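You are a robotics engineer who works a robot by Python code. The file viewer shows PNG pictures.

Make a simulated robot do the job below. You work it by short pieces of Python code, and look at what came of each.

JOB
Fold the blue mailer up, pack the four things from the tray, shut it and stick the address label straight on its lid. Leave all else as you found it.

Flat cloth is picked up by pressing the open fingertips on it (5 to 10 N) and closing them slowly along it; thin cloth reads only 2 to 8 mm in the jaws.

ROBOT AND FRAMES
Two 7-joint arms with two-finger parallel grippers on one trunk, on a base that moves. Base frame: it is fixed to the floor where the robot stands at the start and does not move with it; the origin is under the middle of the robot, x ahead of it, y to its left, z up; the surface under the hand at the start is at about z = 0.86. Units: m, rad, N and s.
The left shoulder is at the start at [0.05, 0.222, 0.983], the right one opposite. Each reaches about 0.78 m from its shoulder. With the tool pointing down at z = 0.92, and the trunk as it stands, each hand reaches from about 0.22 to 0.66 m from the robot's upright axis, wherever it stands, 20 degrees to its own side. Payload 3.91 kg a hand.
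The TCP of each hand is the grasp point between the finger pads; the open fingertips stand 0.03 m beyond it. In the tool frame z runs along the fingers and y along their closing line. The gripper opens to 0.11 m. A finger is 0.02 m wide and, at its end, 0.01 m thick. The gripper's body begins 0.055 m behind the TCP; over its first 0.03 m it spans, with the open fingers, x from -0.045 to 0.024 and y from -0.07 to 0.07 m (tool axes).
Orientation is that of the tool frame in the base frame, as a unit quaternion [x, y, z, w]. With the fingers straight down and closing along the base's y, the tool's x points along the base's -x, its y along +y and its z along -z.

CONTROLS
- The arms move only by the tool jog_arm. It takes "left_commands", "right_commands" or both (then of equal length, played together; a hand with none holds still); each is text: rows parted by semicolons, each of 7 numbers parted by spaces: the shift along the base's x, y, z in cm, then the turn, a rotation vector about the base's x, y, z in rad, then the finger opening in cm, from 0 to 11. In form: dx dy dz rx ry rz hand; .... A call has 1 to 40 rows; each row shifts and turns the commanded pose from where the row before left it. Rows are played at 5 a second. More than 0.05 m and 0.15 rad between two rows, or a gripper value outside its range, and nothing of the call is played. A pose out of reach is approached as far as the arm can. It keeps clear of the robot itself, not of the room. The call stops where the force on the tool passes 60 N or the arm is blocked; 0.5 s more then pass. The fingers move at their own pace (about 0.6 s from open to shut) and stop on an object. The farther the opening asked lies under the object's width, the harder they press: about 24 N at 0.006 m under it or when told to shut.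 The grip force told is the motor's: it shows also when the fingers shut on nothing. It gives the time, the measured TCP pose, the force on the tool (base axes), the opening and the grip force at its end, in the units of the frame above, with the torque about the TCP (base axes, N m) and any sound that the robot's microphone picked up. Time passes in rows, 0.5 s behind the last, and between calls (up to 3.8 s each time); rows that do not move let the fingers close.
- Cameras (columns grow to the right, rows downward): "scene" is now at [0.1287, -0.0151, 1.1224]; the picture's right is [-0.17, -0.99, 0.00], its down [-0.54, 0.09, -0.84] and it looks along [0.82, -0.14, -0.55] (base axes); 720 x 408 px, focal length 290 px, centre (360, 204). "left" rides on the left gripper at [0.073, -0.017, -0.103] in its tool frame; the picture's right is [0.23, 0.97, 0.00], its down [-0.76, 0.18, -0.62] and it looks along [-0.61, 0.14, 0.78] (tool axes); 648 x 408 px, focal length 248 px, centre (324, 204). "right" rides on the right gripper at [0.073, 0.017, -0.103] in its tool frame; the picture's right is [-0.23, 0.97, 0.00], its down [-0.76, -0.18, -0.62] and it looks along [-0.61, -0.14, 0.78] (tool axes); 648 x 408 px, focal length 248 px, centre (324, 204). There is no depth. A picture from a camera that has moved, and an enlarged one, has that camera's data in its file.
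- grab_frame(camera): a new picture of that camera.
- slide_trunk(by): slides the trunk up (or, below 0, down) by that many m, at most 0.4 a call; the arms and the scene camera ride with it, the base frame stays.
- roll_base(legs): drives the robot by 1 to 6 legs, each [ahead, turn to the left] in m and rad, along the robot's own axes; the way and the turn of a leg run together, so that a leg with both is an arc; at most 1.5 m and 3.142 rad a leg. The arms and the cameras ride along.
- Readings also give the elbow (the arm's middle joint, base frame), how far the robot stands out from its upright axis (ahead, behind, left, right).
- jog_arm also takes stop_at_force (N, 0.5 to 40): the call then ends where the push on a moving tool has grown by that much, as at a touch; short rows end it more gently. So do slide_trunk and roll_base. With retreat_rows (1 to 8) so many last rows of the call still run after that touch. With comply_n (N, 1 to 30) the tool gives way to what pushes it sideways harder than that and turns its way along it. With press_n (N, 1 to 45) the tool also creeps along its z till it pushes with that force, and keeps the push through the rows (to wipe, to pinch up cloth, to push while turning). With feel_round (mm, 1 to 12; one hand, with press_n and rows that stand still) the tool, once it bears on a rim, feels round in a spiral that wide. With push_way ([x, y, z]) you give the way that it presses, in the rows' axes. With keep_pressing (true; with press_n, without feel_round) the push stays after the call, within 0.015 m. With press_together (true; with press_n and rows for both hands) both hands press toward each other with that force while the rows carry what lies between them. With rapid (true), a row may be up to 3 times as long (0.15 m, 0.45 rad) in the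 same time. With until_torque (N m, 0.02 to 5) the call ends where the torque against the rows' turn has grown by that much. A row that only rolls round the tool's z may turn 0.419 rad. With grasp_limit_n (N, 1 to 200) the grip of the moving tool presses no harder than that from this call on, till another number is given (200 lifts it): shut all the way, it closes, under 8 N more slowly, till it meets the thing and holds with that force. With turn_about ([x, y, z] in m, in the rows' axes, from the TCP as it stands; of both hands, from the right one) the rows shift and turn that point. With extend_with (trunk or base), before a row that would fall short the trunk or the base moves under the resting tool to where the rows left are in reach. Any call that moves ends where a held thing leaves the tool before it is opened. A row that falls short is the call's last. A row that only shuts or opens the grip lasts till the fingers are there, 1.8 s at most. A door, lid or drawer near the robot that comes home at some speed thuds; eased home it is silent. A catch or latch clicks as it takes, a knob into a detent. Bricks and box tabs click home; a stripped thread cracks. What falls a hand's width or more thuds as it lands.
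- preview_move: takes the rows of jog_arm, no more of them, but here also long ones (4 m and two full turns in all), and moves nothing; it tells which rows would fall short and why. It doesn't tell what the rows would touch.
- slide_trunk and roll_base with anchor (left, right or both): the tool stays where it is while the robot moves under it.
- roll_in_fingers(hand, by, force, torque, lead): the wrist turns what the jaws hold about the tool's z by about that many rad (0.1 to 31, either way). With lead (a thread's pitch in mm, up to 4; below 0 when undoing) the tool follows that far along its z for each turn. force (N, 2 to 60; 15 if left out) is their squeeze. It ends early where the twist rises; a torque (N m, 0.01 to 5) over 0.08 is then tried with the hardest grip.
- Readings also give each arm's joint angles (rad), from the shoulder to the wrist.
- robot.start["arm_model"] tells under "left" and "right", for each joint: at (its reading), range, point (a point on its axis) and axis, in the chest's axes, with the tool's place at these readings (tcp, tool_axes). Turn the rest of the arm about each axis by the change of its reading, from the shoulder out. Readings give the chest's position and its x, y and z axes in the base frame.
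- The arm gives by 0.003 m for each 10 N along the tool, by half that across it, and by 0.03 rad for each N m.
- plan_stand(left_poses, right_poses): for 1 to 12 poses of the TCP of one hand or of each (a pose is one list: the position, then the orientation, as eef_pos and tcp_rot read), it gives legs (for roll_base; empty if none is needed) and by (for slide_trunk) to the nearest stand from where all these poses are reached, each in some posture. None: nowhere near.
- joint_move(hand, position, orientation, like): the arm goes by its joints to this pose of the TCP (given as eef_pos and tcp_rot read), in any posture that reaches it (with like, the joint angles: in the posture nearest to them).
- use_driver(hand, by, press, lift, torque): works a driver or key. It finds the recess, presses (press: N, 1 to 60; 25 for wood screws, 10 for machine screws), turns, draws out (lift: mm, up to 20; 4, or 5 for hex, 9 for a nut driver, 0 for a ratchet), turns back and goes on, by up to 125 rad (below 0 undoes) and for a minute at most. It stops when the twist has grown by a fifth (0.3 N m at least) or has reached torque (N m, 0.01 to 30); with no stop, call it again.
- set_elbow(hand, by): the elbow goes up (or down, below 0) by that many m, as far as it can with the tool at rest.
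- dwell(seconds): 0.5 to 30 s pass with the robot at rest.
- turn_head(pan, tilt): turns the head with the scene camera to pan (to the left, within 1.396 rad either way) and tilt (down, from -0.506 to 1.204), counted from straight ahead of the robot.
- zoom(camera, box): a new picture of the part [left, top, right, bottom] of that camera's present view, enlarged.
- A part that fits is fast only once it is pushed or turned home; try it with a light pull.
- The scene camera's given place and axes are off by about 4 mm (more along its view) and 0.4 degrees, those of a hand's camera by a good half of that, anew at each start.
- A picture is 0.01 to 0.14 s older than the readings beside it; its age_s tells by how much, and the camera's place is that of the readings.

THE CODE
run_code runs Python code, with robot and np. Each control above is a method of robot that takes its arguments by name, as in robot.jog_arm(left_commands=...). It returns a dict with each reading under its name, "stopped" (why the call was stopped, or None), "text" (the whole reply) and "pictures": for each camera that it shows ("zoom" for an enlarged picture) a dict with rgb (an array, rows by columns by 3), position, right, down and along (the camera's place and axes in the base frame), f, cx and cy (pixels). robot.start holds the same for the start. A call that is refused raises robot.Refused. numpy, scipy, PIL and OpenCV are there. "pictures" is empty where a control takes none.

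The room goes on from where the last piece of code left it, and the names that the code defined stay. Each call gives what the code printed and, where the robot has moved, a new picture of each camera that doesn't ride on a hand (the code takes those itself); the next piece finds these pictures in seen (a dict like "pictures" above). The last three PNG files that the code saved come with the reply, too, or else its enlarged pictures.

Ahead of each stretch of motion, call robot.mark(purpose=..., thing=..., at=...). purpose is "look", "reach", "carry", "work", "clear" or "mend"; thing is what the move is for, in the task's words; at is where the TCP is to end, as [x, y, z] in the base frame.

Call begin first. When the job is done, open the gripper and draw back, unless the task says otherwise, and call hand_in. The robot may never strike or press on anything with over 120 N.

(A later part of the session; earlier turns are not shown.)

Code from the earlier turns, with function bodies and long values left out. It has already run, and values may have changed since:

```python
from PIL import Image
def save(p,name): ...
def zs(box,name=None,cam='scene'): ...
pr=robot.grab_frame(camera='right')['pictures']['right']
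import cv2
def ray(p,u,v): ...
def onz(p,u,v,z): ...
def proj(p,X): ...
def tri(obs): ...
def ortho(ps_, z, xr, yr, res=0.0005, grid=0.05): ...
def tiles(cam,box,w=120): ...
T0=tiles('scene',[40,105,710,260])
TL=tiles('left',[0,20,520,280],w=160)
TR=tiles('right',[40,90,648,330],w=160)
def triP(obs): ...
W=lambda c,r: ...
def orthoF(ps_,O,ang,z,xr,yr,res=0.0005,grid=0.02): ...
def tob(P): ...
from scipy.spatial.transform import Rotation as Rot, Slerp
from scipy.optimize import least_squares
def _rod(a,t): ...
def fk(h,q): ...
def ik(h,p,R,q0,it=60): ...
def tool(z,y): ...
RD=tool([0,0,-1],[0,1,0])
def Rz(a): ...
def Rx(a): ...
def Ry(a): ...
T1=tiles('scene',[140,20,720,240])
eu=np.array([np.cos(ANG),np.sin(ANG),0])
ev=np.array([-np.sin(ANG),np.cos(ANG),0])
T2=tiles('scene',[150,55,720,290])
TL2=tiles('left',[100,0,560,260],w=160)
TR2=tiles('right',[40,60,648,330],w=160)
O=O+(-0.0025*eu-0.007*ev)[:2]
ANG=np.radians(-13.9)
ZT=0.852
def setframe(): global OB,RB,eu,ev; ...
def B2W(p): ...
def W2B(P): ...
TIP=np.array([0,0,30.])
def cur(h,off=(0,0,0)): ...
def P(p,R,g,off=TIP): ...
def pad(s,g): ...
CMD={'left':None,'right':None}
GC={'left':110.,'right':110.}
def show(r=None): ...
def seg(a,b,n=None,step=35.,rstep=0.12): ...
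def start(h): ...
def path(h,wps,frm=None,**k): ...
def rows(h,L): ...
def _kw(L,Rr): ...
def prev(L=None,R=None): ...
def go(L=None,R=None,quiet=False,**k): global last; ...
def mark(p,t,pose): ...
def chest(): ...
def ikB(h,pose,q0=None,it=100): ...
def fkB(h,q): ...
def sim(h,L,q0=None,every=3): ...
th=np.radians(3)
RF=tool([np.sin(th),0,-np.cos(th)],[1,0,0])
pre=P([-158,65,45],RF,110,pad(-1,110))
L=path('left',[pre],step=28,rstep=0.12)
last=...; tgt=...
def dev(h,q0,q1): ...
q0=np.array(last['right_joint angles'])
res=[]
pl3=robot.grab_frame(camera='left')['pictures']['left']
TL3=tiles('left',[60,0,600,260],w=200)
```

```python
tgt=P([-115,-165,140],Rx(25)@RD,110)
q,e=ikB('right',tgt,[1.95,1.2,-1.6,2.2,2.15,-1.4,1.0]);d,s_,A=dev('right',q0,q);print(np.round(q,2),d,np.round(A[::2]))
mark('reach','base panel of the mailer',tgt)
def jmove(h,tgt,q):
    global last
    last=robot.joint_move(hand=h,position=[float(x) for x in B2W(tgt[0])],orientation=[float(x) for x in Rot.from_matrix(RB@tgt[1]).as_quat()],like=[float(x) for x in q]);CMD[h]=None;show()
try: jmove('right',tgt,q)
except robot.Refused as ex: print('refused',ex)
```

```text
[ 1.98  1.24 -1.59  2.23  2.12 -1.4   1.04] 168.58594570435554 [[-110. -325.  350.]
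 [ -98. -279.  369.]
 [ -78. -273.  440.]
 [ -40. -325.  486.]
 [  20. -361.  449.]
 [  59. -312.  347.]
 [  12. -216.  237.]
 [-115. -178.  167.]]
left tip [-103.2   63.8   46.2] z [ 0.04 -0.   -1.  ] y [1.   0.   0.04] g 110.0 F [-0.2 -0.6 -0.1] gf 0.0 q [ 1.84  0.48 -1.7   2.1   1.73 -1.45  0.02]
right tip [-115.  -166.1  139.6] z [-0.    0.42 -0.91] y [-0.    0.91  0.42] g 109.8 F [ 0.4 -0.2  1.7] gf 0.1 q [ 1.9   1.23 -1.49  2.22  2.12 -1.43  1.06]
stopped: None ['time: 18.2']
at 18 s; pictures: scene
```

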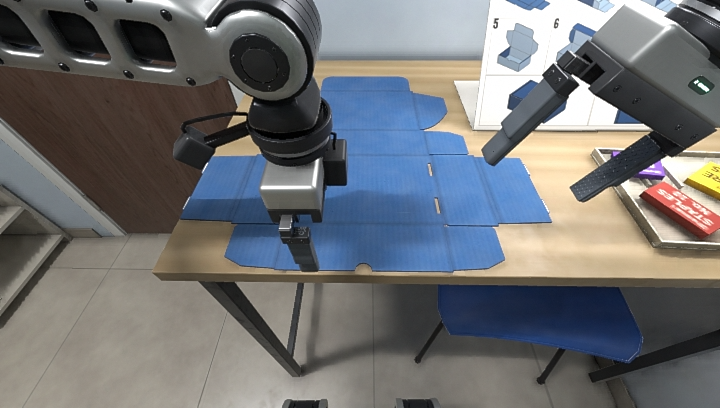

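```python
hold=P([-5,-80,12],RD,0)
Rr=path('right',[P([-30,-98,50],Rx(5)@RD,15),(hold,{'step':15})],step=28)
if prev(R=Rr):
    mark('reach','base panel of the mailer',hold)
    go(R=Rr)
    mark('work','hold the mailer down',P([-5,-80,3],RD,0))
    go(R=[start('right')[:2]+(0.,)]*3,press_n=15,keep_pressing=True)
```

```text
preview(10): every row is in reach
left tip [-103.3   63.9   46.1] z [ 0.04 -0.   -1.  ] y [1.   0.   0.04] g 110.0 F [-0.   0.5  0.1] gf 0.0 q [ 1.84  0.48 -1.7   2.11  1.73 -1.44  0.02]
right tip [ -4.4 -78.7  11.6] z [-0.    0.01 -1.  ] y [0.   1.   0.01] g 0.0 F [ 0.   0.2 -0.4] gf 18.3 q [ 1.74  0.52 -1.78  1.76  1.7  -1.42  1.24]
stopped: None ['time: 20.5', "right joints allow a turn about the tool's z of: [1.745, -4.189]"]
left tip [-105.5   64.4   46.5] z [ 0.05 -0.   -1.  ] y [1.   0.   0.05] g 110.0 F [ 0.6 -0.2  0. ] gf 0.0 q [ 1.84  0.48 -1.7   2.11  1.72 -1.44  0.02]
right tip [ -3.8 -77.8  10.7] z [ 0.    0.01 -1.  ] y [-0.    1.    0.01] g 0.0 F [-1.8 -2.7 16.5] gf 19.1 q [ 1.74  0.52 -1.78  1.76  1.69 -1.41  1.24]
stopped: None ['time: 21.3', "right joints allow a turn about the tool's z of: [1.745, -4.189]"]
at 21 s; pictures: scene
```

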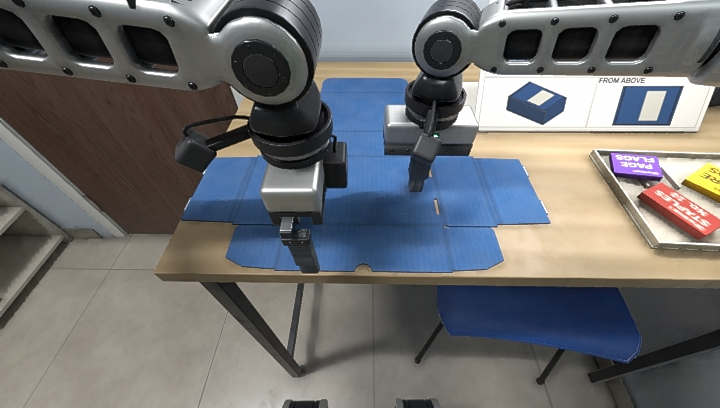

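```python
def G(c,name=None):
    p=robot.grab_frame(camera=c)['pictures'][c]
    if name:save(p,name)
    return p
pr4=G('right','a.png');pl4=G('left')
TL4=tiles('left',[60,0,600,260],w=200);TR4=tiles('right',[0,0,648,300],w=200)
a=orthoF(TL4,O,ANG,0.862,(-0.18,0.1),(-0.2,0.2),res=0.0004);b=orthoF(TR4,O,ANG,0.862,(-0.18,0.1),(-0.2,0.2),res=0.0004)
Image.fromarray(np.vstack([a,b])).save('b.png')
zs([370,130,490,230],'c.png')
print(W2B(pl4['position']),W2B(pr4['position']))
```

```text
[-128.56040451  137.25125712  179.9       ] [-76.67556151 -64.08024331 142.4       ]
at 21 s; pictures: a.png, b.png, c.png
```

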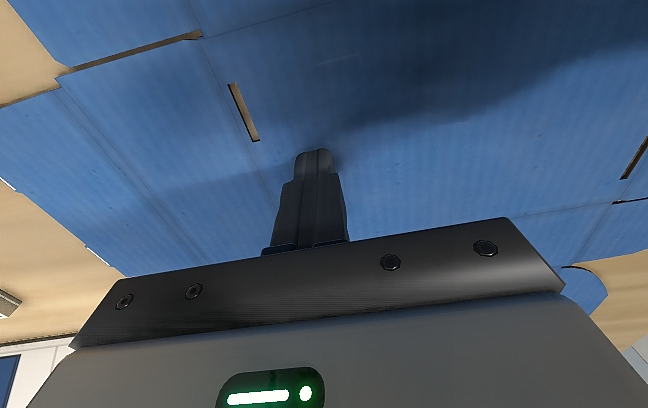

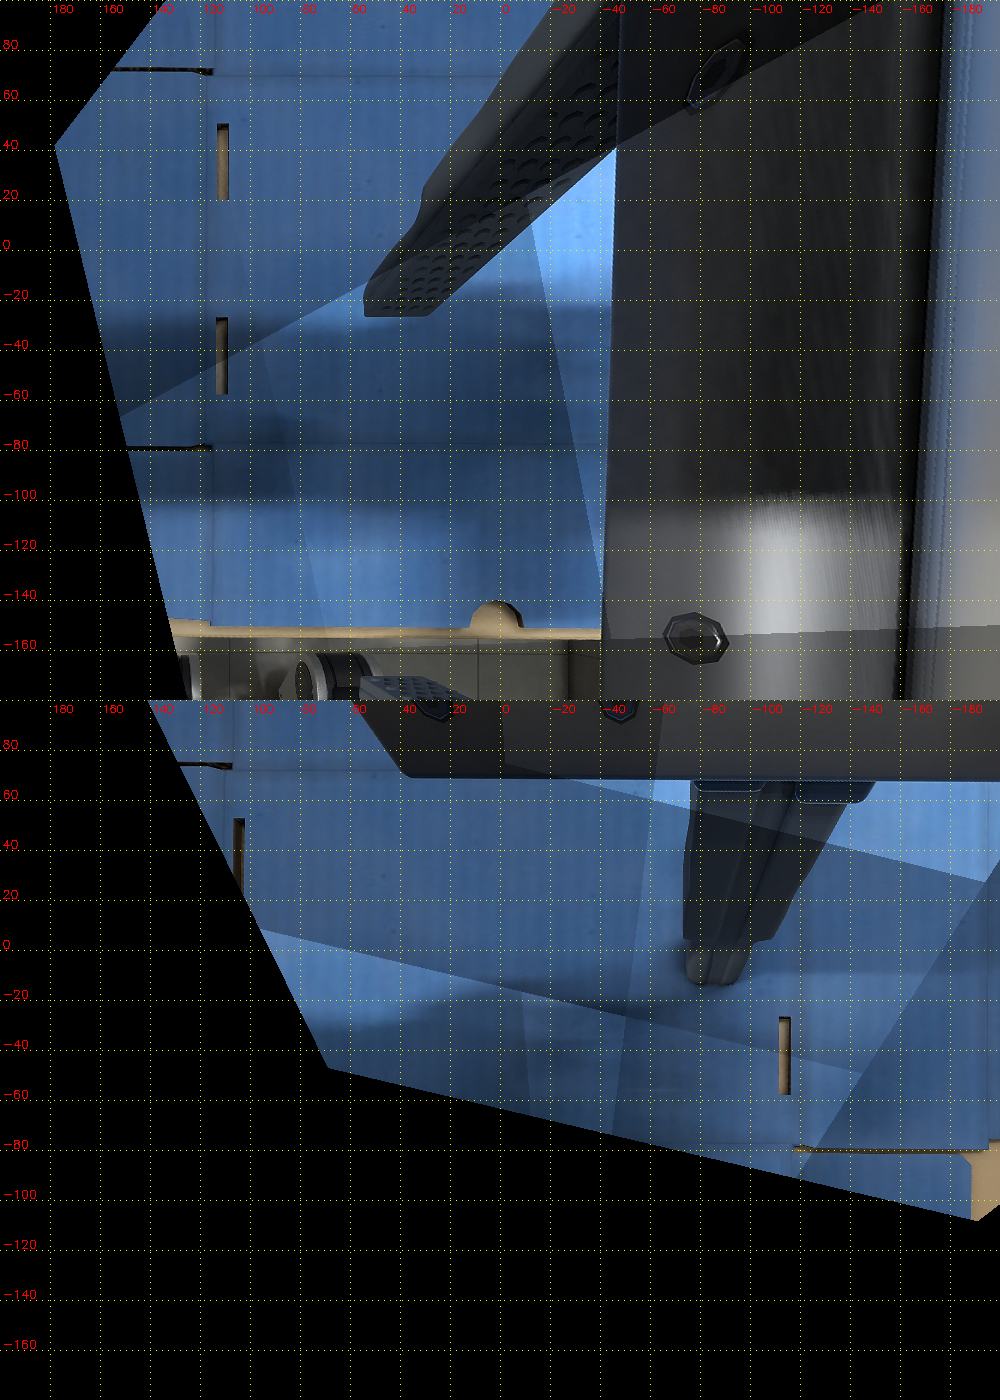

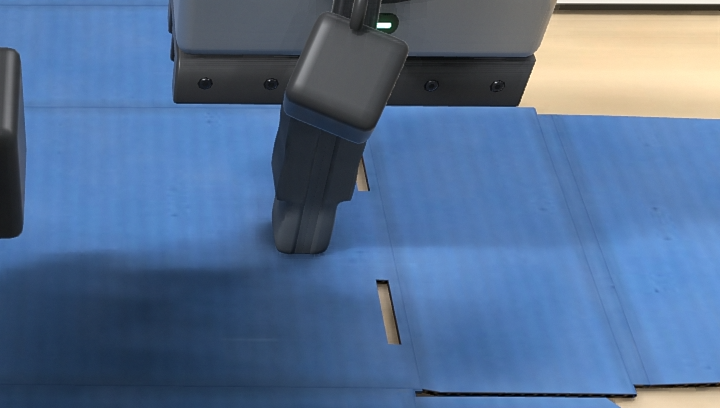

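```python
ZT=0.8597;setframe();ZB=0.8627
def blobs(T,guess,r=22,res=0.0002):
    out={}
    for k,(u,v) in guess.items():
        im=orthoF(T,O,ANG,ZB,((u-r-8)/1000,(u+r+8)/1000),((v-14)/1000,(v+14)/1000),res=res,grid=0).astype(float)
        if (im.sum(2)==0).mean()>0.25: continue
        b=(im[...,2]-im[...,0])/(im.sum(2)+10);bl=np.percentile(b,70)
        m=((b<bl*0.4)&(im.sum(2)>0)).astype(np.uint8);m=cv2.morphologyEx(m,cv2.MORPH_CLOSE,np.ones((5,5)))
        n,lab,st,ce=cv2.connectedComponentsWithStats(m)
        for i in range(1,n):
            w,hh=st[i,2]*res*1000,st[i,3]*res*1000
            if 3<w<7 and 28<hh<34:
                out[k]=(u+r+8-ce[i][1]*res*1000,v+14-ce[i][0]*res*1000,w,hh)
    return out
gs={'LB':(36,110),'LF':(-42,110),'RB':(36,-110),'RF':(-42,-110)}
views=[('scene',T0,0),('scene',T1,0),('scene',T2,1),('left',TL,0),('right',TR,0),('left',TL2,1),('right',TR2,1),('left',TL4,1),('right',TR4,1)]
OBS=[]
for c,T,st in views:
    b=blobs(T,gs);print(c,{k:np.round(v,1).tolist() for k,v in b.items()})
    for k,v in b.items():
        uv,_=proj(T[0],B2W([v[0],v[1],3]));OBS.append((c,T[0],k,uv,st))
# finger corners as predicted
def drawpts(p,pts,col=(255,0,0)):
    im=np.array(p['rgb']).astype(np.uint8).copy()
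    for X in pts:
        uv,_=proj(p,X);cv2.drawMarker(im,(int(round(uv[0]-.5)),int(round(uv[1]-.5))),col,cv2.MARKER_CROSS,9,1)
    return im
def tpt(h,off): return B2W(cur(h,off)[0])
cs=lambda h:[tpt(h,(x,y*last[h+'_gripper_width']*500,30)) for x in(-10,10) for y in(-1,1)]
Z1=zs([160,110,268,178],cam='left');Z2=zs([370,155,478,223],cam='left');Z3=zs([265,125,373,193],cam='right');Z4=zs([270,215,390,283])
for Z,h in((Z1,'left'),(Z2,'left'),(Z3,'right'),(Z4,'left')):print([np.round(proj(Z,X)[0]).tolist() for X in cs(h)])
Image.fromarray(np.vstack([np.hstack([drawpts(Z1,cs('left')),drawpts(Z2,cs('left'))]),np.hstack([drawpts(Z3,cs('right')),drawpts(Z4,cs('left'))[:,:648]])])).save('a.png')
```

```text
scene {'LB': [28.0, 107.3, 4.4, 29.4], 'LF': [-49.0, 107.5, 4.2, 29.4], 'RB': [30.6, -106.9, 5.0, 30.4], 'RF': [-47.3, -106.5, 5.0, 30.4]}
scene {'LB': [30.6, 110.8, 4.6, 29.8], 'LF': [-47.3, 110.8, 4.6, 30.0], 'RB': [32.0, -105.2, 5.0, 30.6], 'RF': [-46.1, -105.1, 5.0, 30.6]}
scene {'LB': [33.8, 112.2, 4.6, 30.4], 'LF': [-43.9, 112.4, 4.6, 30.4], 'RB': [34.9, -104.8, 4.8, 30.8], 'RF': [-43.2, -104.6, 4.6, 30.4]}
left {'LB': [38.8, 107.6, 4.8, 30.6], 'LF': [-39.3, 107.8, 4.8, 30.2], 'RB': [38.4, -110.1, 5.2, 30.8], 'RF': [-40.2, -109.6, 5.0, 30.6]}
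right {'RF': [-46.6, -117.3, 5.4, 30.4]}
left {'LB': [37.9, 106.7, 4.8, 30.4], 'LF': [-40.1, 107.1, 5.0, 30.6], 'RB': [37.2, -111.8, 4.8, 30.6], 'RF': [-41.4, -111.2, 4.8, 30.8]}
right {'LB': [32.6, 102.0, 5.2, 30.4], 'RB': [31.6, -114.8, 5.4, 30.6], 'RF': [-46.4, -114.0, 5.4, 30.8]}
left {'LB': [34.6, 111.2, 4.8, 30.4], 'LF': [-42.6, 111.6, 4.8, 30.6]}
right {'RF': [-42.6, -113.5, 5.0, 31.0]}
[[424.0, 286.0], [1440.0, 491.0], [424.0, 97.0], [1521.0, 337.0]]
[[-836.0, 16.0], [180.0, 221.0], [-836.0, -173.0], [261.0, 67.0]]
[[395.0, 312.0], [395.0, 312.0], [351.0, 140.0], [351.0, 140.0]]
[[302.0, 300.0], [346.0, -141.0], [198.0, 299.0], [260.0, -141.0]]
at 21 s; pictures: a.png
```

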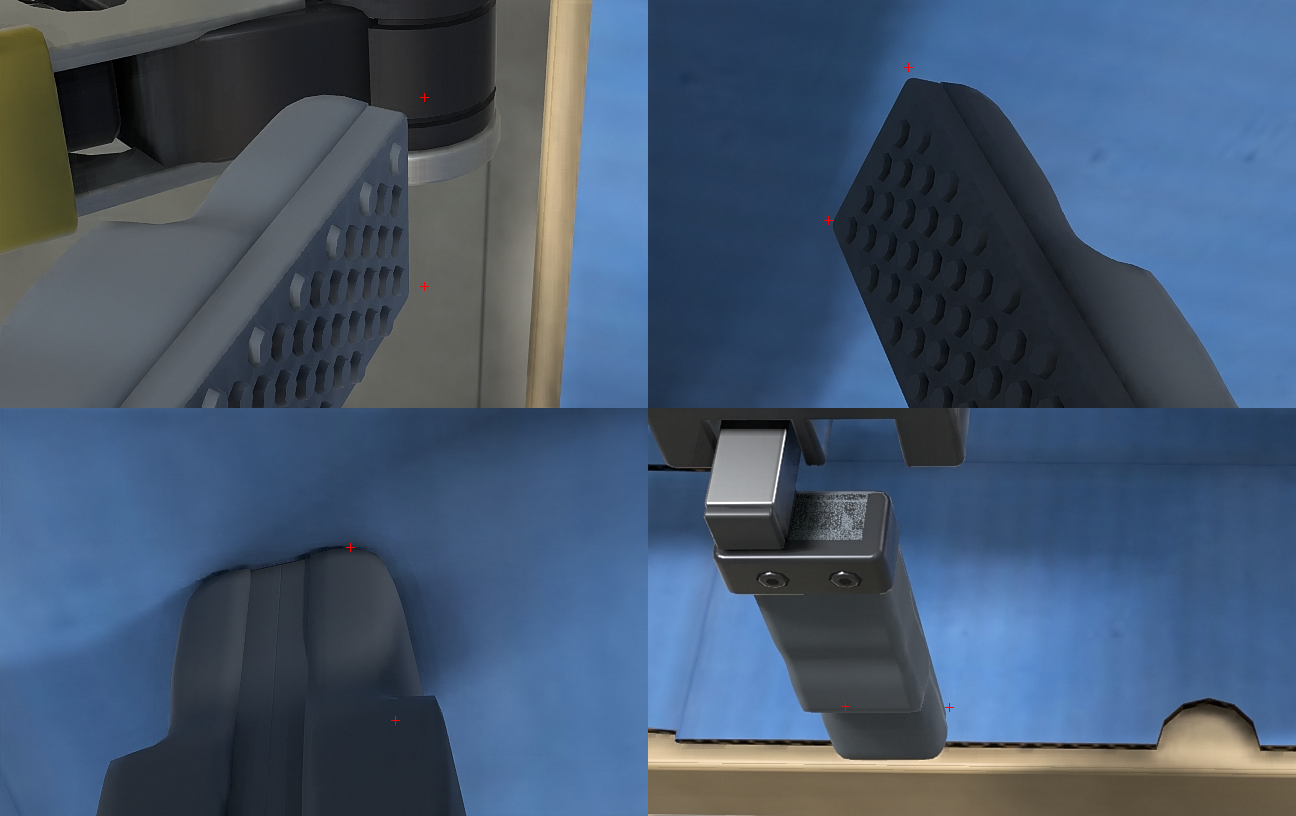

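```python
def corr(p,e):
    R=np.column_stack([p['right'],p['down'],p['along']]);U,_,Vt=np.linalg.svd(R);R=U@Vt
    q=dict(p);q['position']=np.array(p['position'])+R@e[:3]/1000
    R2=R@Rot.from_rotvec(np.radians(e[3:6])).as_matrix();q['right'],q['down'],q['along']=R2.T
    return q
FO=[]
cl=cs('left')
FO+=[('left',Z1,cl[0],(408,302)),('left',Z1,cl[2],(408,112)),('left',Z2,cl[1],(184,224)),('left',Z2,cl[3],(261,74))]
FO+=[('right',Z3,tpt('right',(10,0,30)),(283,155))]
R0=Rot.from_quat(robot.start['right_tcp_rot']).as_matrix();p0=np.array(robot.start['right_eef_pos'])
def fake(p,l,t):q=dict(p);q['f']=1488.;q['cx']=(324-l)*6;q['cy']=(204-t)*6;return q
for (l,t),off,uv in(((150,160),(10,-54.9,30),(437,60)),((150,160),(-10,-54.9,30),(523,215)),((390,115),(10,54.9,30),(128,84)),((390,115),(-10,54.9,30),(130,277))):
    FO.append(('right',fake(pr,l,t),p0+R0@np.array(off)/1000,uv))
FO+=[('scene',Z4,tpt('left',(0,-63,29.5)),(241,350)),('scene',G('scene'),tpt('right',(10,0,30)),(415.8,192.0))]
ci={'scene':0,'left':1,'right':2}
def resid(x):
    E=x[:18].reshape(3,6);du,dv,da,su,sv,ou,ov,oa=x[18:]
    r=[]
    for c,p,k,uv,st in OBS:
        q=np.array([su*(1 if k[1]=='B' else -1),sv*(1 if k[0]=='L' else -1),3.])
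        X=Rz(da+(oa if st==0 else 0))@q+[du,dv,0]+(np.array([ou,ov,0]) if st==0 else 0)
        uu,w=proj(corr(p,E[ci[c]]),B2W(X));r+=list((uu-uv)/p['f']*w*1000/(0.5+w*1.5))
    for c,p,X,uv in FO:
        uu,w=proj(corr(p,E[ci[c]]),X);r+=list((uu-uv)/p['f']*w*1000/(0.5 if c!='scene' else 0.9))
    r+=list(E[0]/[3,3,5,.4,.4,.4])+list(E[1]/[2,2,3,.25,.25,.25])+list(E[2]/[2,2,3,.25,.25,.25])+[ou/5,ov/5,oa/.5]
    return np.array(r)
s=least_squares(resid,np.r_[np.zeros(18),0,0,0,39,109,0,0,0])
print(np.round(s.x[:18].reshape(3,6),2),np.round(s.x[18:],2));print(np.round(s.fun,1))
print('sd',np.round(np.sqrt(np.diag(np.linalg.inv(s.jac.T@s.jac)))[18:],2))
```

```text
[[ 0.91 -1.26  0.54  0.03  0.04  0.45]
 [-0.72 -1.29  1.81 -0.04  0.47  0.41]
 [ 5.11 -1.43  4.34 -0.23  0.51  0.26]] [ -2.56   2.51  -0.13  38.78 108.7   -0.7   -1.12  -0.34]
[-0.3 -0.1 -0.2 -0.2 -0.2  0.2 -0.  -0.1  0.2  0.   0.3 -0.3  0.2  0.1
  0.3 -0.1 -0.3  0.3  0.2  0.2 -0.2 -0.1  0.2 -0.5  0.1 -0.5  0.1 -0.4
  0.1 -0.3  0.1 -0.1  0.3  1.1  0.4 -0.3  0.1 -0.2  0.3  0.6 -0.1  1.1
 -0.  -0.7  0.2  0.  -0.1  0.5  1.   0.5  0.8  1.  -1.  -2.   0.1 -0.8
 -0.1 -1.  -1.3  0.8 -0.4 -0.2 -0.3 -3.   1.   0.8  1.4  1.  -0.4  1.1
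 -0.4  1.   0.  -0.5  0.1  0.7  0.3 -0.4  0.1  0.1  0.1  1.1 -0.4 -0.6
  0.6 -0.2  1.9  1.6  2.6 -0.7  1.4 -0.9  2.   1.1 -0.1 -0.2 -0.7]
sd [0.44 0.4  0.17 0.28 0.28 0.77 0.71 0.25]
at 21 s; pictures: none, as the robot has not moved
```

```python
CE={c:s.x[:18].reshape(3,6)[i].copy() for c,i in ci.items()}
O=O+(s.x[18]*eu+s.x[19]*ev)[:2]/1000;ANG+=np.radians(s.x[20]);setframe()
def G(c,name=None):
    p=corr(robot.grab_frame(camera=c)['pictures'][c],CE[c])
    if name:save(p,name)
    return p
def zs(box,name=None,cam='scene'):
    z=corr(robot.zoom(camera=cam,box=[int(b) for b in box])['pictures']['zoom'],CE[cam])
    if name: save(z,name)
    return z
T2c=[corr(p,CE['scene']) for p in T2]
Image.fromarray(orthoF(T2c,O,ANG,ZB,(-0.18,0.40),(-0.3,0.3))).save('a.png')
Image.fromarray(orthoF([corr(p,CE['left']) for p in TL4],O,ANG,ZB,(-0.17,-0.06),(-0.02,0.14),res=0.0002,grid=0.01)).save('b.png')
show()
```

```text
left tip [-103.1   61.7   38.8] z [ 0.05 -0.   -1.  ] y [1.   0.01 0.05] g 110.0 F [ 0.6 -0.2  0. ] gf 0.0 q [ 1.84  0.48 -1.7   2.11  1.72 -1.44  0.02]
right tip [ -1.1 -80.3   3. ] z [ 0.    0.01 -1.  ] y [-0.    1.    0.01] g 0.0 F [-1.8 -2.7 16.5] gf 19.1 q [ 1.74  0.52 -1.78  1.76  1.69 -1.41  1.24]
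stopped: None ['time: 21.3', "right joints allow a turn about the tool's z of: [1.745, -4.189]"]
at 21 s; pictures: a.png, b.png
```

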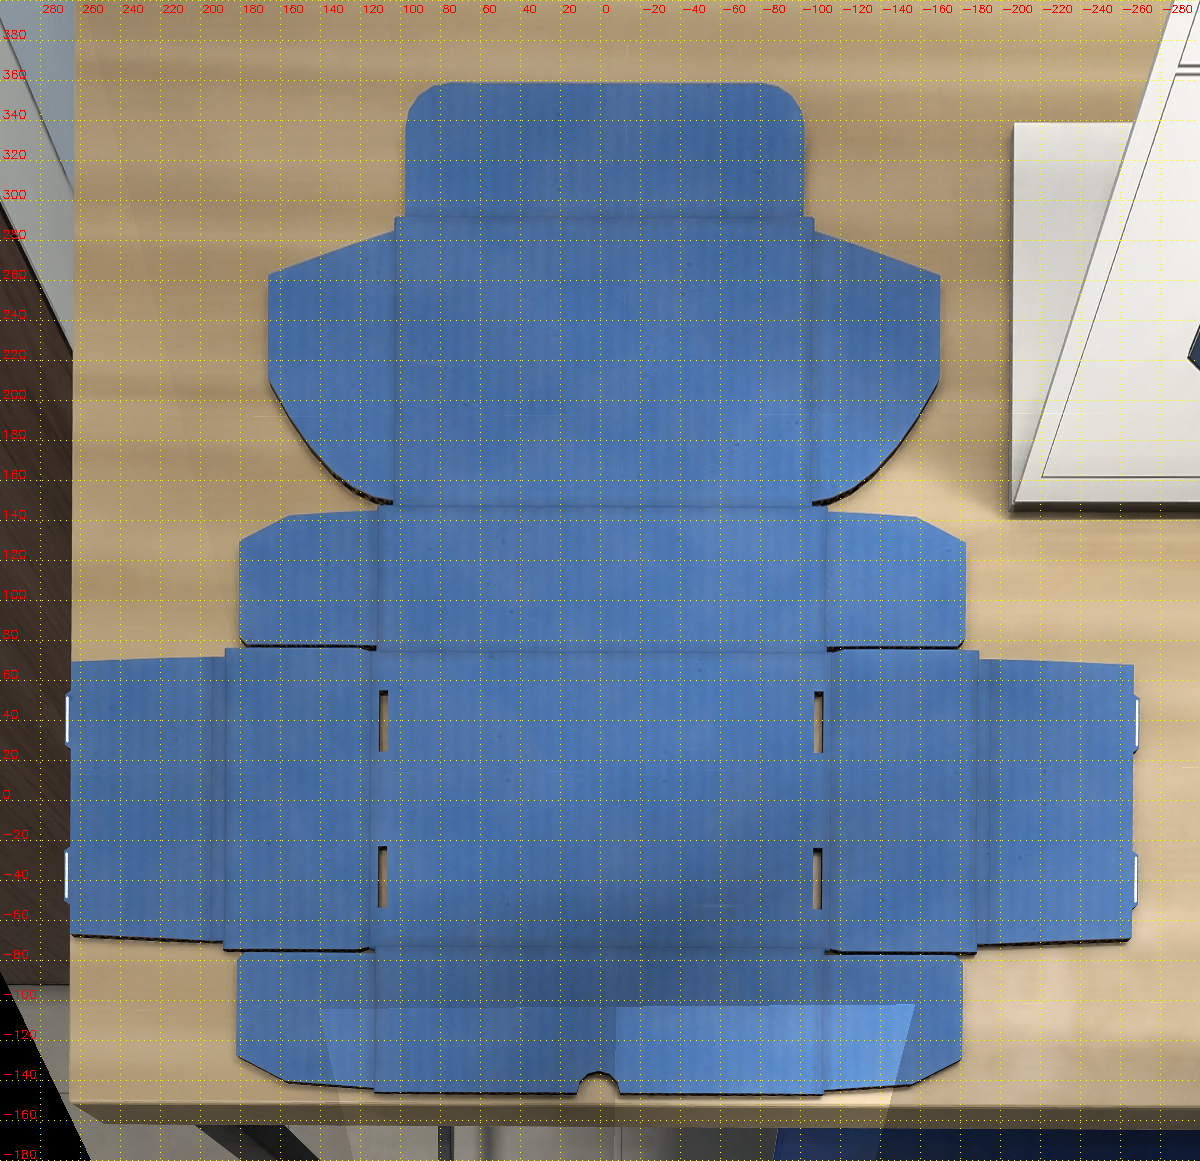

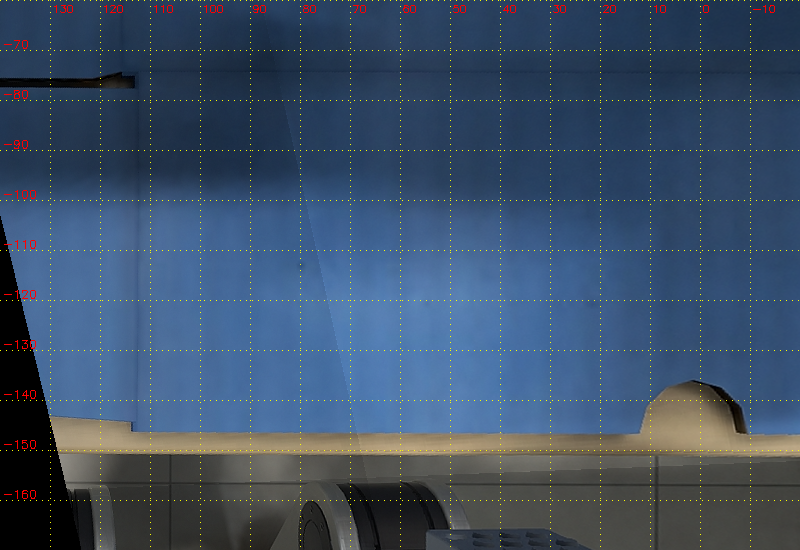

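```python
pe=pad(-1,110)
tg=P([-149.5,62,1.0],RF,110,pe)
L=path('left',[(P([-150,62,8],RF,110,pe),{'step':16}),(P([-149.5,62,3],RF,110,pe),{'n':1}),(tg,{'n':1})])
mark('reach','front wall of the mailer',tg)
go(L=L+[tg,tg]);print(cur('left',pe)[0])
zs([170,95,278,163],'a.png','left');zs([270,225,370,285],'b.png')
```

```text
left tip [-90.9  59.6   3.7] z [ 0.06  0.01 -1.  ] y [ 1.   -0.    0.06] g 110.0 F [-0.4 -0.3 -0.8] gf 0.0 q [ 1.77  0.46 -1.76  2.08  1.62 -1.4   0.01]
right tip [ -1.1 -80.3   3. ] z [ 0.    0.01 -1.  ] y [-0.    1.    0.01] g 0.0 F [-2.1 -2.2 13.9] gf 18.8 q [ 1.74  0.52 -1.78  1.76  1.69 -1.42  1.24]
stopped: None ['time: 22.6', "left joints allow a turn about the tool's z of: [2.967, -2.967]"]
[-145.76976836   59.68935362    0.47557132]
at 23 s; pictures: scene, a.png, b.png
```

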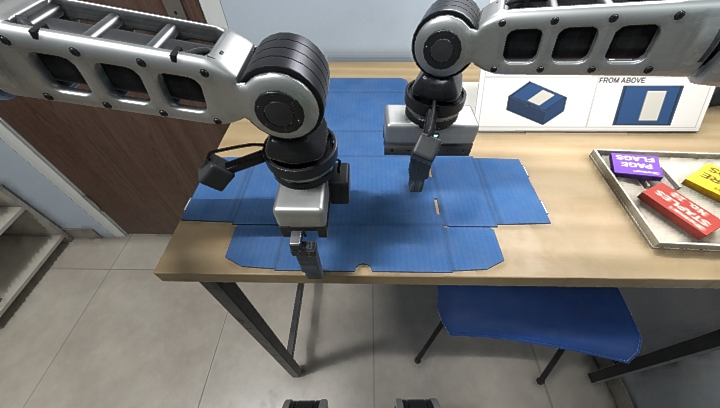

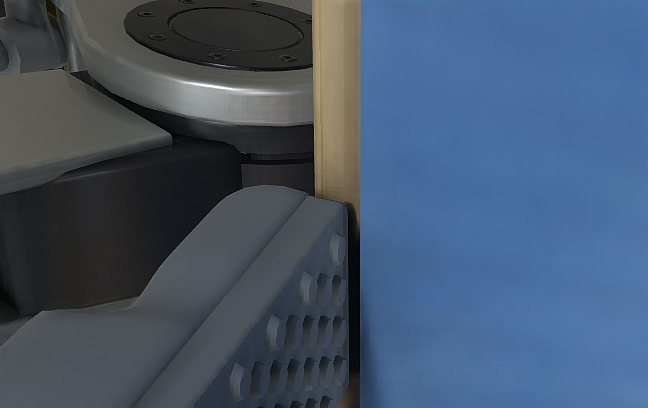

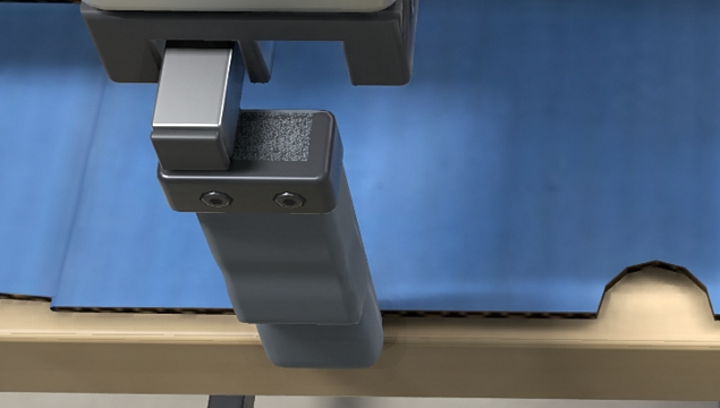

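```python
p0,R0_,g0=start('left')
dz=np.cumsum([0,0,0,1,1.5,2,2.5,3,4,4,4]);du=np.array([74.5-np.sqrt(74.5**2-z*z) for z in dz])
L=[(p0+np.array([a,0,z]),R0_,110.) for a,z in zip(du,dz)]
mark('work','fold up the front wall',L[-1])
go(L=L,press_n=3,push_way=[float(x) for x in eu]);print(cur('left',pe)[0])
G('left','a.png')
```

```text
left tip [-84.2  62.3  27.2] z [ 0.06  0.01 -1.  ] y [ 1.   -0.    0.06] g 110.0 F [-0.1 -0.   0.2] gf 0.1 q [ 1.8   0.47 -1.72  2.05  1.68 -1.44 -0.03]
right tip [ -0.9 -80.1   3. ] z [ 0.    0.01 -1.  ] y [-0.    1.    0.01] g 0.0 F [-1.7 -2.9 15.6] gf 19.1 q [ 1.74  0.52 -1.78  1.76  1.69 -1.42  1.24]
stopped: None ['time: 25.3', "left joints allow a turn about the tool's z of: [2.967, -3.665]"]
[-139.12380021   62.38028419   23.97557132]
at 25 s; pictures: scene, a.png
```

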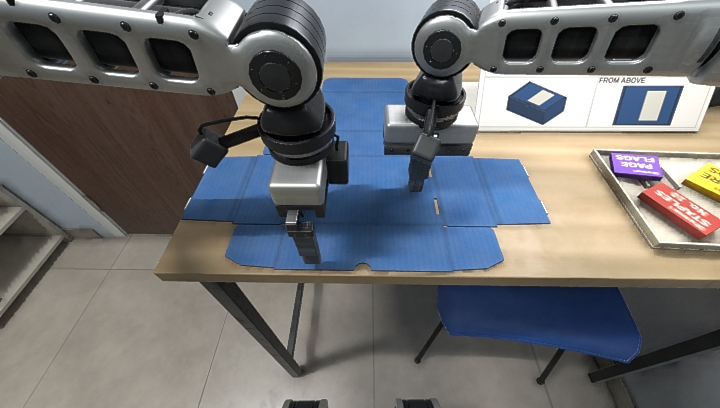

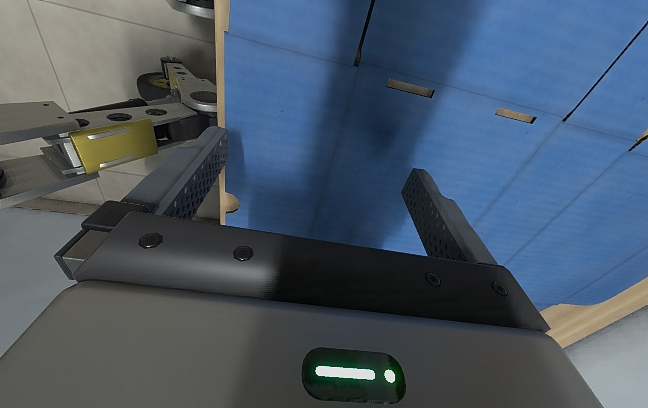

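```python
print(last['text'])
TS=tiles('scene',[170,140,560,290]);TLx=tiles('left',[150,0,600,260],w=200)
print({k:np.round(v,1).tolist() for k,v in blobs(TS,gs).items()},{k:np.round(v,1).tolist() for k,v in blobs(TLx,gs).items()})
Image.fromarray(orthoF(TS,O,ANG,ZB,(-0.18,0.1),(-0.3,0.3))).save('a.png')
zs([215,215,375,290],'b.png')
```

```text
time: 25.3
left_eef_pos: [0.5577, 0.1749, 0.9168]
left_tcp_rot: [0.788, 0.614, 0.02, 0.021]
left_ft_force: [-0.1, 0.0, 0.2]
left_wrist_torque: [0.0, 0.04, -0.01]
left_gripper_width: 0.11
left_finger_force: 0.1
left_joint angles: [1.803, 0.468, -1.721, 2.051, 1.679, -1.442, -0.028]
left_elbow: [0.5882, 0.4587, 1.141]
right_eef_pos: [0.6055, 0.0161, 0.8927]
right_tcp_rot: [0.122, 0.992, 0.004, 0.003]
right_ft_force: [-2.4, -2.4, 15.6]
right_still pressing with: 15
right_wrist_torque: [-0.05, 0.13, -0.05]
right_gripper_width: 0.0
right_finger_force: 19.1
right_joint angles: [1.74, 0.518, -1.777, 1.759, 1.693, -1.415, 1.237]
right_elbow: [0.4326, -0.2132, 1.1207]
left joints allow a turn about the tool's z of: [2.967, -3.665]
trunk travel left (down, up): [-0.322, 0.16]
robot x, y, heading: [0.2024, 0.2, -0.223]
stands out: [0.478, 0.293, 0.398, 0.415]
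chest position: [0.2035, 0.2011, 1.0813]
chest axes: [[0.9745, -0.2245, 0.0013], [0.2245, 0.9745, 0.0], [-0.0013, 0.0003, 1.0]]
head pan, tilt: [-0.002, 0.869]
{'RF': [-39.3, -108.2, 4.8, 30.6]} {'LB': [39.1, 108.6, 5.0, 30.6], 'LF': [-38.6, 109.5, 4.8, 30.6]}
at 25 s; pictures: a.png, b.png
```

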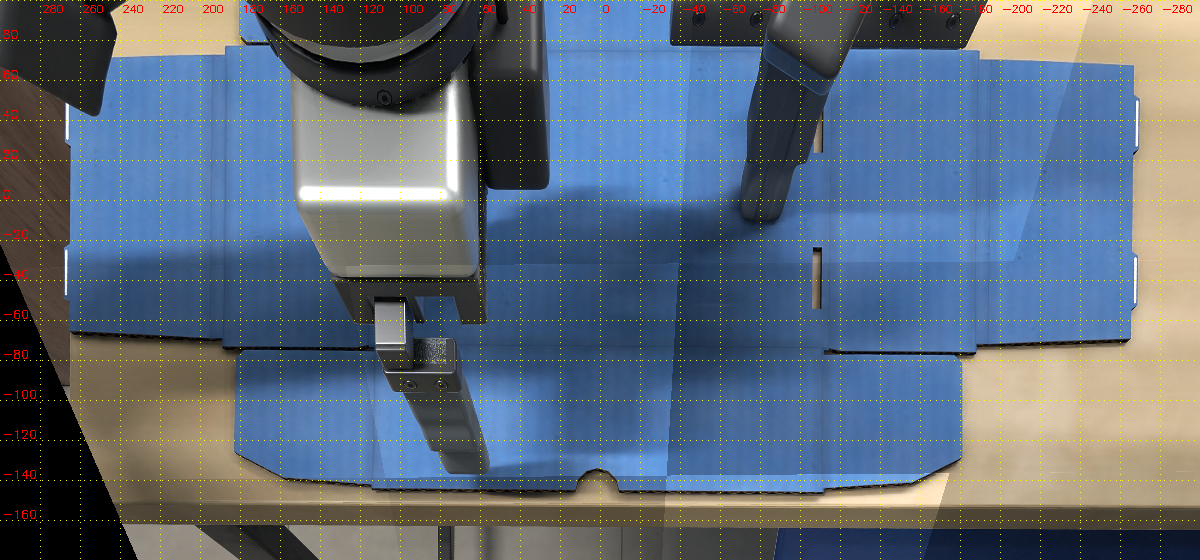

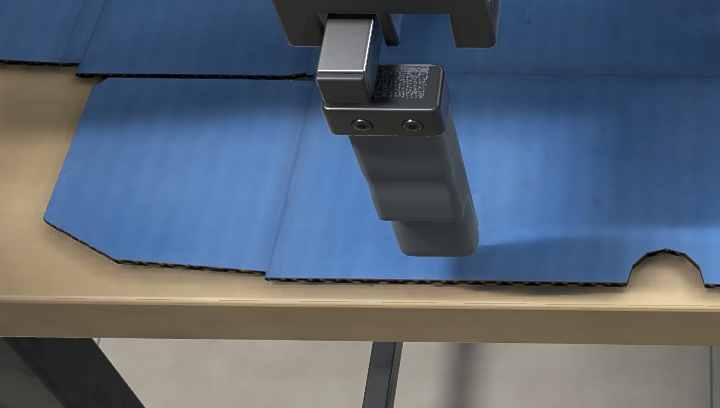

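```python
hold=P([-3,-55,6],RD,90)
Rr=path('right',[(P([-1,-78,12],RD,10),{'n':1}),(P([-3,-58,13],RD,90),{'n':3}),(hold,{'n':1})])
L=path('left',[(P([-152,78,18],RF,110,pe),{'n':2}),(P([-153,80,8],RF,110,pe),{'n':2})])
if prev(L=L,R=Rr):
    mark('mend','hold the mailer more firmly',hold)
    go(L=L,R=Rr)
    go(R=[start('right')]*5,press_n=28,keep_pressing=True)
    print(cur('left',pe)[0])
    zs([170,95,278,163],'a.png','left')
```

```text
preview(5): every row is in reach
left tip [-97.1  79.6   9.9] z [ 0.05 -0.   -1.  ] y [ 1.   -0.    0.05] g 110.0 F [-0.6 -0.   0.6] gf 0.0 q [ 1.77  0.54 -1.75  2.13  1.63 -1.42 -0.01]
right tip [ -3.3 -56.3   3.1] z [-0. -0. -1.] y [ 0.  1. -0.] g 89.2 F [-2.1 -4.9 10.2] gf 0.1 q [ 1.73  0.44 -1.76  1.72  1.7  -1.43  1.27]
stopped: None ['time: 27.0', "left joints allow a turn about the tool's z of: [2.967, -2.967]", "right joints allow a turn about the tool's z of: [1.745, -4.189]"]
left tip [-97.3  79.6   9.6] z [ 0.05 -0.   -1.  ] y [ 1.   -0.    0.05] g 110.0 F [-1.3  0.2 -0.3] gf 0.1 q [ 1.77  0.54 -1.75  2.13  1.63 -1.42 -0.01]
right tip [ -3.4 -56.2   3. ] z [ 0.  0. -1.] y [0. 1. 0.] g 89.2 F [-4.2 -7.5 28.5] gf 0.1 q [ 1.73  0.44 -1.76  1.71  1.69 -1.43  1.27]
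stopped: None ['time: 28.1', "right joints allow a turn about the tool's z of: [1.745, -4.189]"]
[-152.27108688   79.64617585    6.95443829]
at 28 s; pictures: scene, a.png
```

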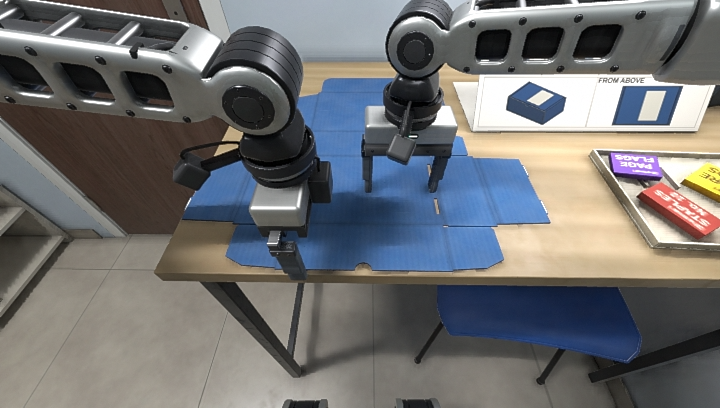

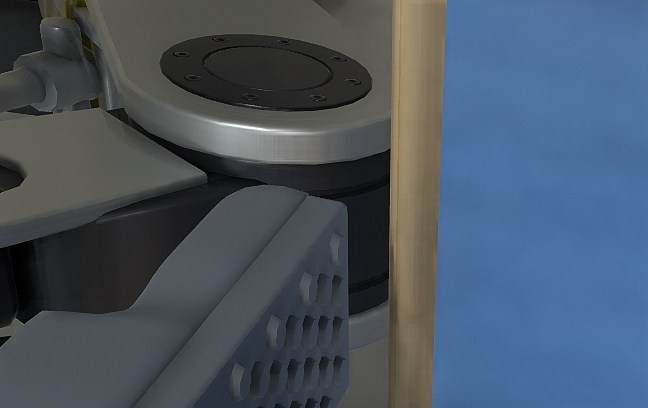

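```python
def go(L=None,R=None,quiet=False,**k):
    global last
    last=robot.jog_arm(**_kw(L,R),**k)
    free=(last['stopped'] is None) and not any(x in k for x in('press_n','comply_n')) and 'short' not in last['text']
    for h,X in(('left',L),('right',R)):
        if X:
            GC[h]=X[-1][2]
            if free: CMD[h]=X[-1]
            else:
                p,Rm,g=cur(h);F=RB.T@np.array(last[h+'_ft_force']);z=Rm[:,2]
                if np.linalg.norm(F)<2:F=F*0
                CMD[h]=(p-0.3*z*(F@z)-0.15*(F-z*(F@z)),X[-1][1] if last['stopped'] is None else Rm,GC[h])
    if not quiet:show()
    return last
def W(v): return [float(x) for x in RB@np.array(v,float)]
CMD['left']=P([-153,80,8],RF,110,pe)
p,Rm,g=cur('right');CMD['right']=(p+[0.6,1.1,-8.5],RD,90.)
tg=P([-148.5,80,1.8],RF,110,pe)
mark('reach','front wall of the mailer',tg)
go(L=path('left',[(P([-150,80,3],RF,110,pe),{'n':1}),(tg,{'n':1})]));print(cur('left',pe)[0])
go(L=[start('left')]*6,press_n=6,push_way=W([1,0,0]),keep_pressing=True);print(cur('left',pe)[0])
zs([170,95,278,163],'a.png','left')
```

```text
left tip [-91.8  79.4   4.3] z [ 0.05 -0.   -1.  ] y [ 1.   -0.    0.05] g 110.0 F [0.8 0.1 0.4] gf 0.1 q [ 1.76  0.54 -1.76  2.12  1.61 -1.41 -0.03]
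right tip [ -3.3 -56.2   3. ] z [ 0.  0. -1.] y [0. 1. 0.] g 89.2 F [-3.4 -8.  27.6] gf 0.1 q [ 1.73  0.44 -1.76  1.71  1.7  -1.43  1.27]
stopped: None ['time: 29.5', "left joints allow a turn about the tool's z of: [2.967, -2.967]"]
[-146.71914924   79.57506698    1.42071072]
left tip [-89.7  79.4   5.4] z [ 0.04  0.   -1.  ] y [ 1.   -0.01  0.04] g 110.0 F [-3.6  0.2 -0.5] gf 0.1 q [ 1.75  0.53 -1.76  2.1   1.62 -1.41 -0.05]
right tip [ -2.9 -55.7   3. ] z [ 0.  0. -1.] y [0.01 1.   0.  ] g 89.2 F [-2.  -6.2 27.1] gf 0.1 q [ 1.73  0.44 -1.76  1.71  1.69 -1.43  1.28]
stopped: None ['time: 30.9', "left joints allow a turn about the tool's z of: [2.967, -2.967]"]
[-144.63467353   79.70505567    3.244117  ]
at 31 s; pictures: scene, a.png
```

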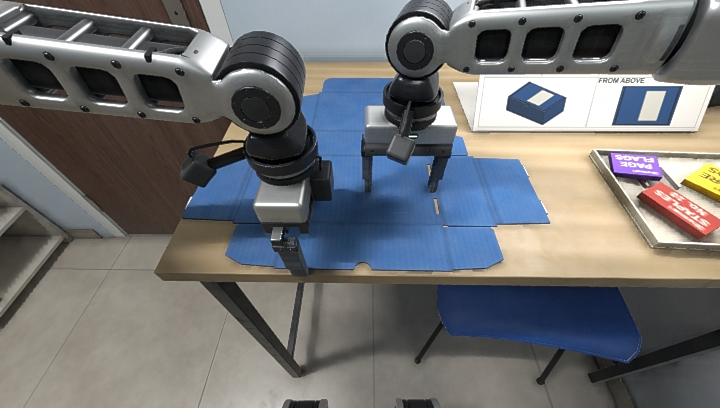

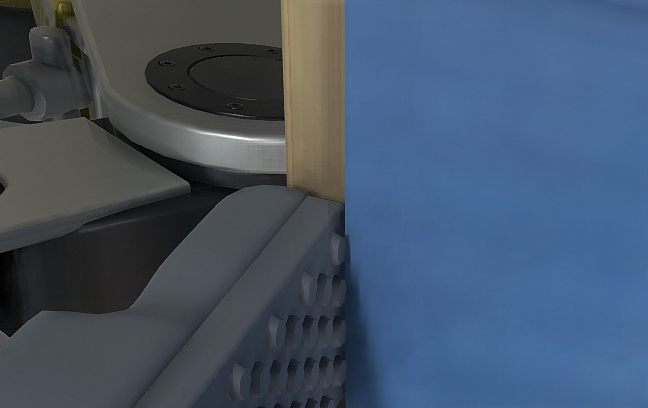

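```python
p0,R0_,g0=start('left')
dz=np.cumsum([0.5,0.7,1,1,1.5,1.5,2,2,2.5,2.5,3,3]);du=np.array([72.5-np.sqrt(72.5**2-(z+2)**2) for z in dz])
L=[(p0+np.array([a,0,z]),R0_,110.) for a,z in zip(du,dz)]
mark('work','fold up the front wall',L[-1])
go(L=L,press_n=6,push_way=W([1,0,0]),keep_pressing=True);print(cur('left',pe)[0])
G('left','a.png')
```

```text
left tip [-86.9  80.2  23.3] z [ 0.05  0.   -1.  ] y [ 1.   -0.01  0.05] g 110.0 F [-5.8  2.4 -3.1] gf 0.5 q [ 1.78  0.54 -1.72  2.08  1.67 -1.45 -0.07]
right tip [ -3.  -56.7   3.4] z [ 0.  0. -1.] y [0.01 1.   0.  ] g 89.3 F [-1.6 -5.5 26.6] gf 0.1 q [ 1.73  0.44 -1.76  1.71  1.69 -1.43  1.28]
stopped: None ['time: 33.6', "left joints allow a turn about the tool's z of: [2.793, -3.491]"]
[-141.87943273   80.8130634    20.84233049]
at 34 s; pictures: scene, a.png
```

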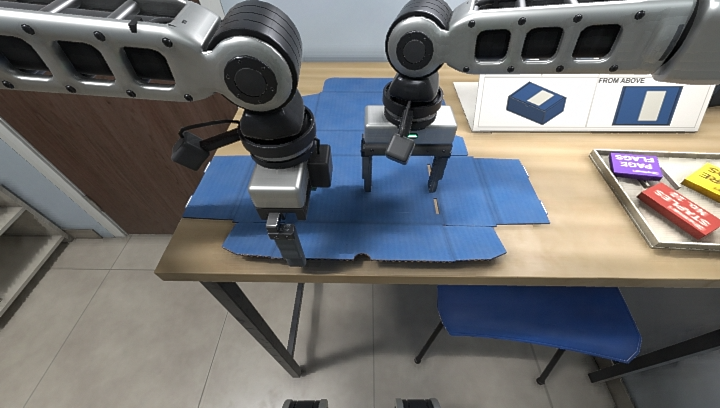

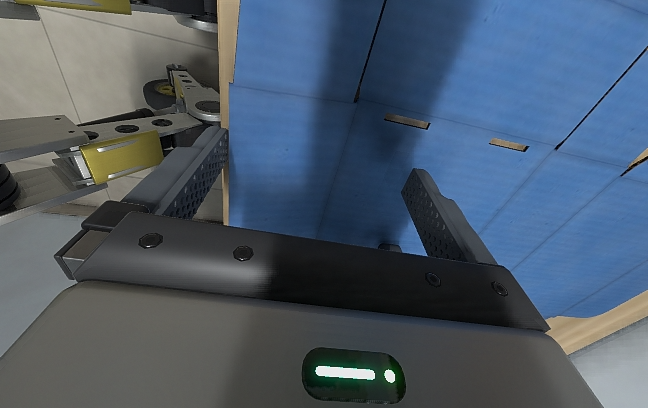

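```python
last=robot.dwell(seconds=0.8);show()
p0,R0_,g0=start('left');pp=cur('left',pe)[0]
al=np.radians(np.arange(20,63,3.5));a0=np.arcsin((pp[2]-0.5)/72.3)
L=[(p0+np.array([72.3*(np.cos(a0)-np.cos(a))+0.3,0,72.3*(np.sin(a)-np.sin(a0))]),R0_,110.) for a in al]
mark('work','fold up the front wall',P([-76,80,55],RF,110,pe))
go(L=L,press_n=6,push_way=W([1,0,0]),keep_pressing=True);print(cur('left',pe)[0])
G('left','a.png')
```

```text
left tip [-86.9  80.3  23.4] z [ 0.05  0.   -1.  ] y [ 1.   -0.01  0.05] g 110.0 F [-4.9  2.  -2.4] gf 0.2 q [ 1.78  0.54 -1.72  2.08  1.67 -1.45 -0.07]
right tip [ -3.  -56.7   3.4] z [ 0.  0. -1.] y [0.01 1.   0.  ] g 89.3 F [-1.2 -5.6 28.3] gf 0.1 q [ 1.73  0.44 -1.76  1.71  1.69 -1.43  1.28]
stopped: None ['time: 34.4']
left tip [-28.7  79.1  69.5] z [ 0.05 -0.   -1.  ] y [ 1.   -0.    0.05] g 110.0 F [-0.4 -0.1 -0.5] gf 0.1 q [ 1.83  0.5  -1.65  1.84  1.75 -1.54 -0.26]
right tip [ -2.9 -56.5   3.4] z [ 0.  0. -1.] y [0.01 1.   0.  ] g 89.3 F [-1.8 -4.6 27.6] gf 0.2 q [ 1.73  0.44 -1.76  1.71  1.69 -1.43  1.28]
stopped: None ['time: 37.5', "left joints allow a turn about the tool's z of: [2.618, -3.316]"]
[-83.61451612  79.1591997   66.70446874]
at 38 s; pictures: scene, a.png
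```

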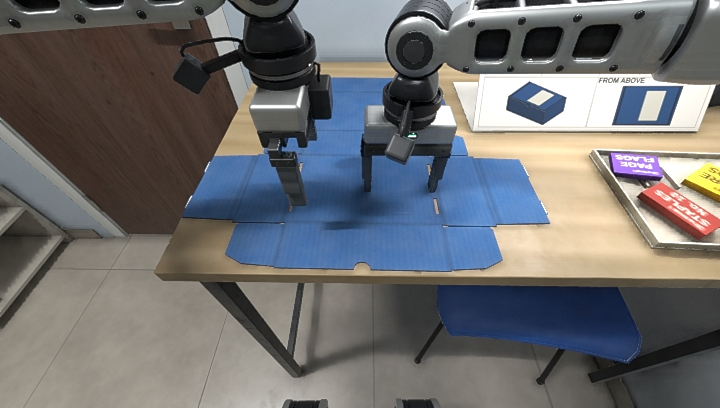

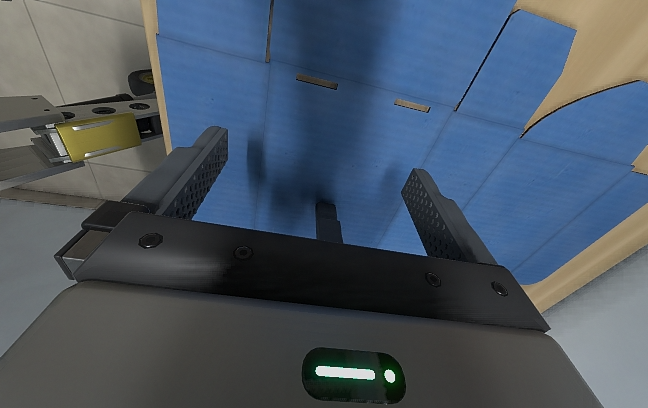

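```python
TS=tiles('scene',[170,140,560,290]);TLx=tiles('left',[100,0,600,260],w=200)
print({k:np.round(v,1).tolist() for k,v in blobs(TS,gs).items()},{k:np.round(v,1).tolist() for k,v in blobs(TLx,gs).items()})
Image.fromarray(orthoF(TS,O,ANG,ZB,(-0.18,0.1),(-0.3,0.3))).save('a.png')
zs([215,215,375,290],'b.png');zs([420,220,520,280],'c.png')
```

```text
{'RB': [42.6, -109.0, 5.4, 28.6], 'RF': [-38.7, -107.9, 5.2, 30.6]} {'LB': [41.9, 109.2, 5.2, 30.6], 'LF': [-35.4, 110.6, 5.0, 30.4]}
at 38 s; pictures: a.png, b.png, c.png
```

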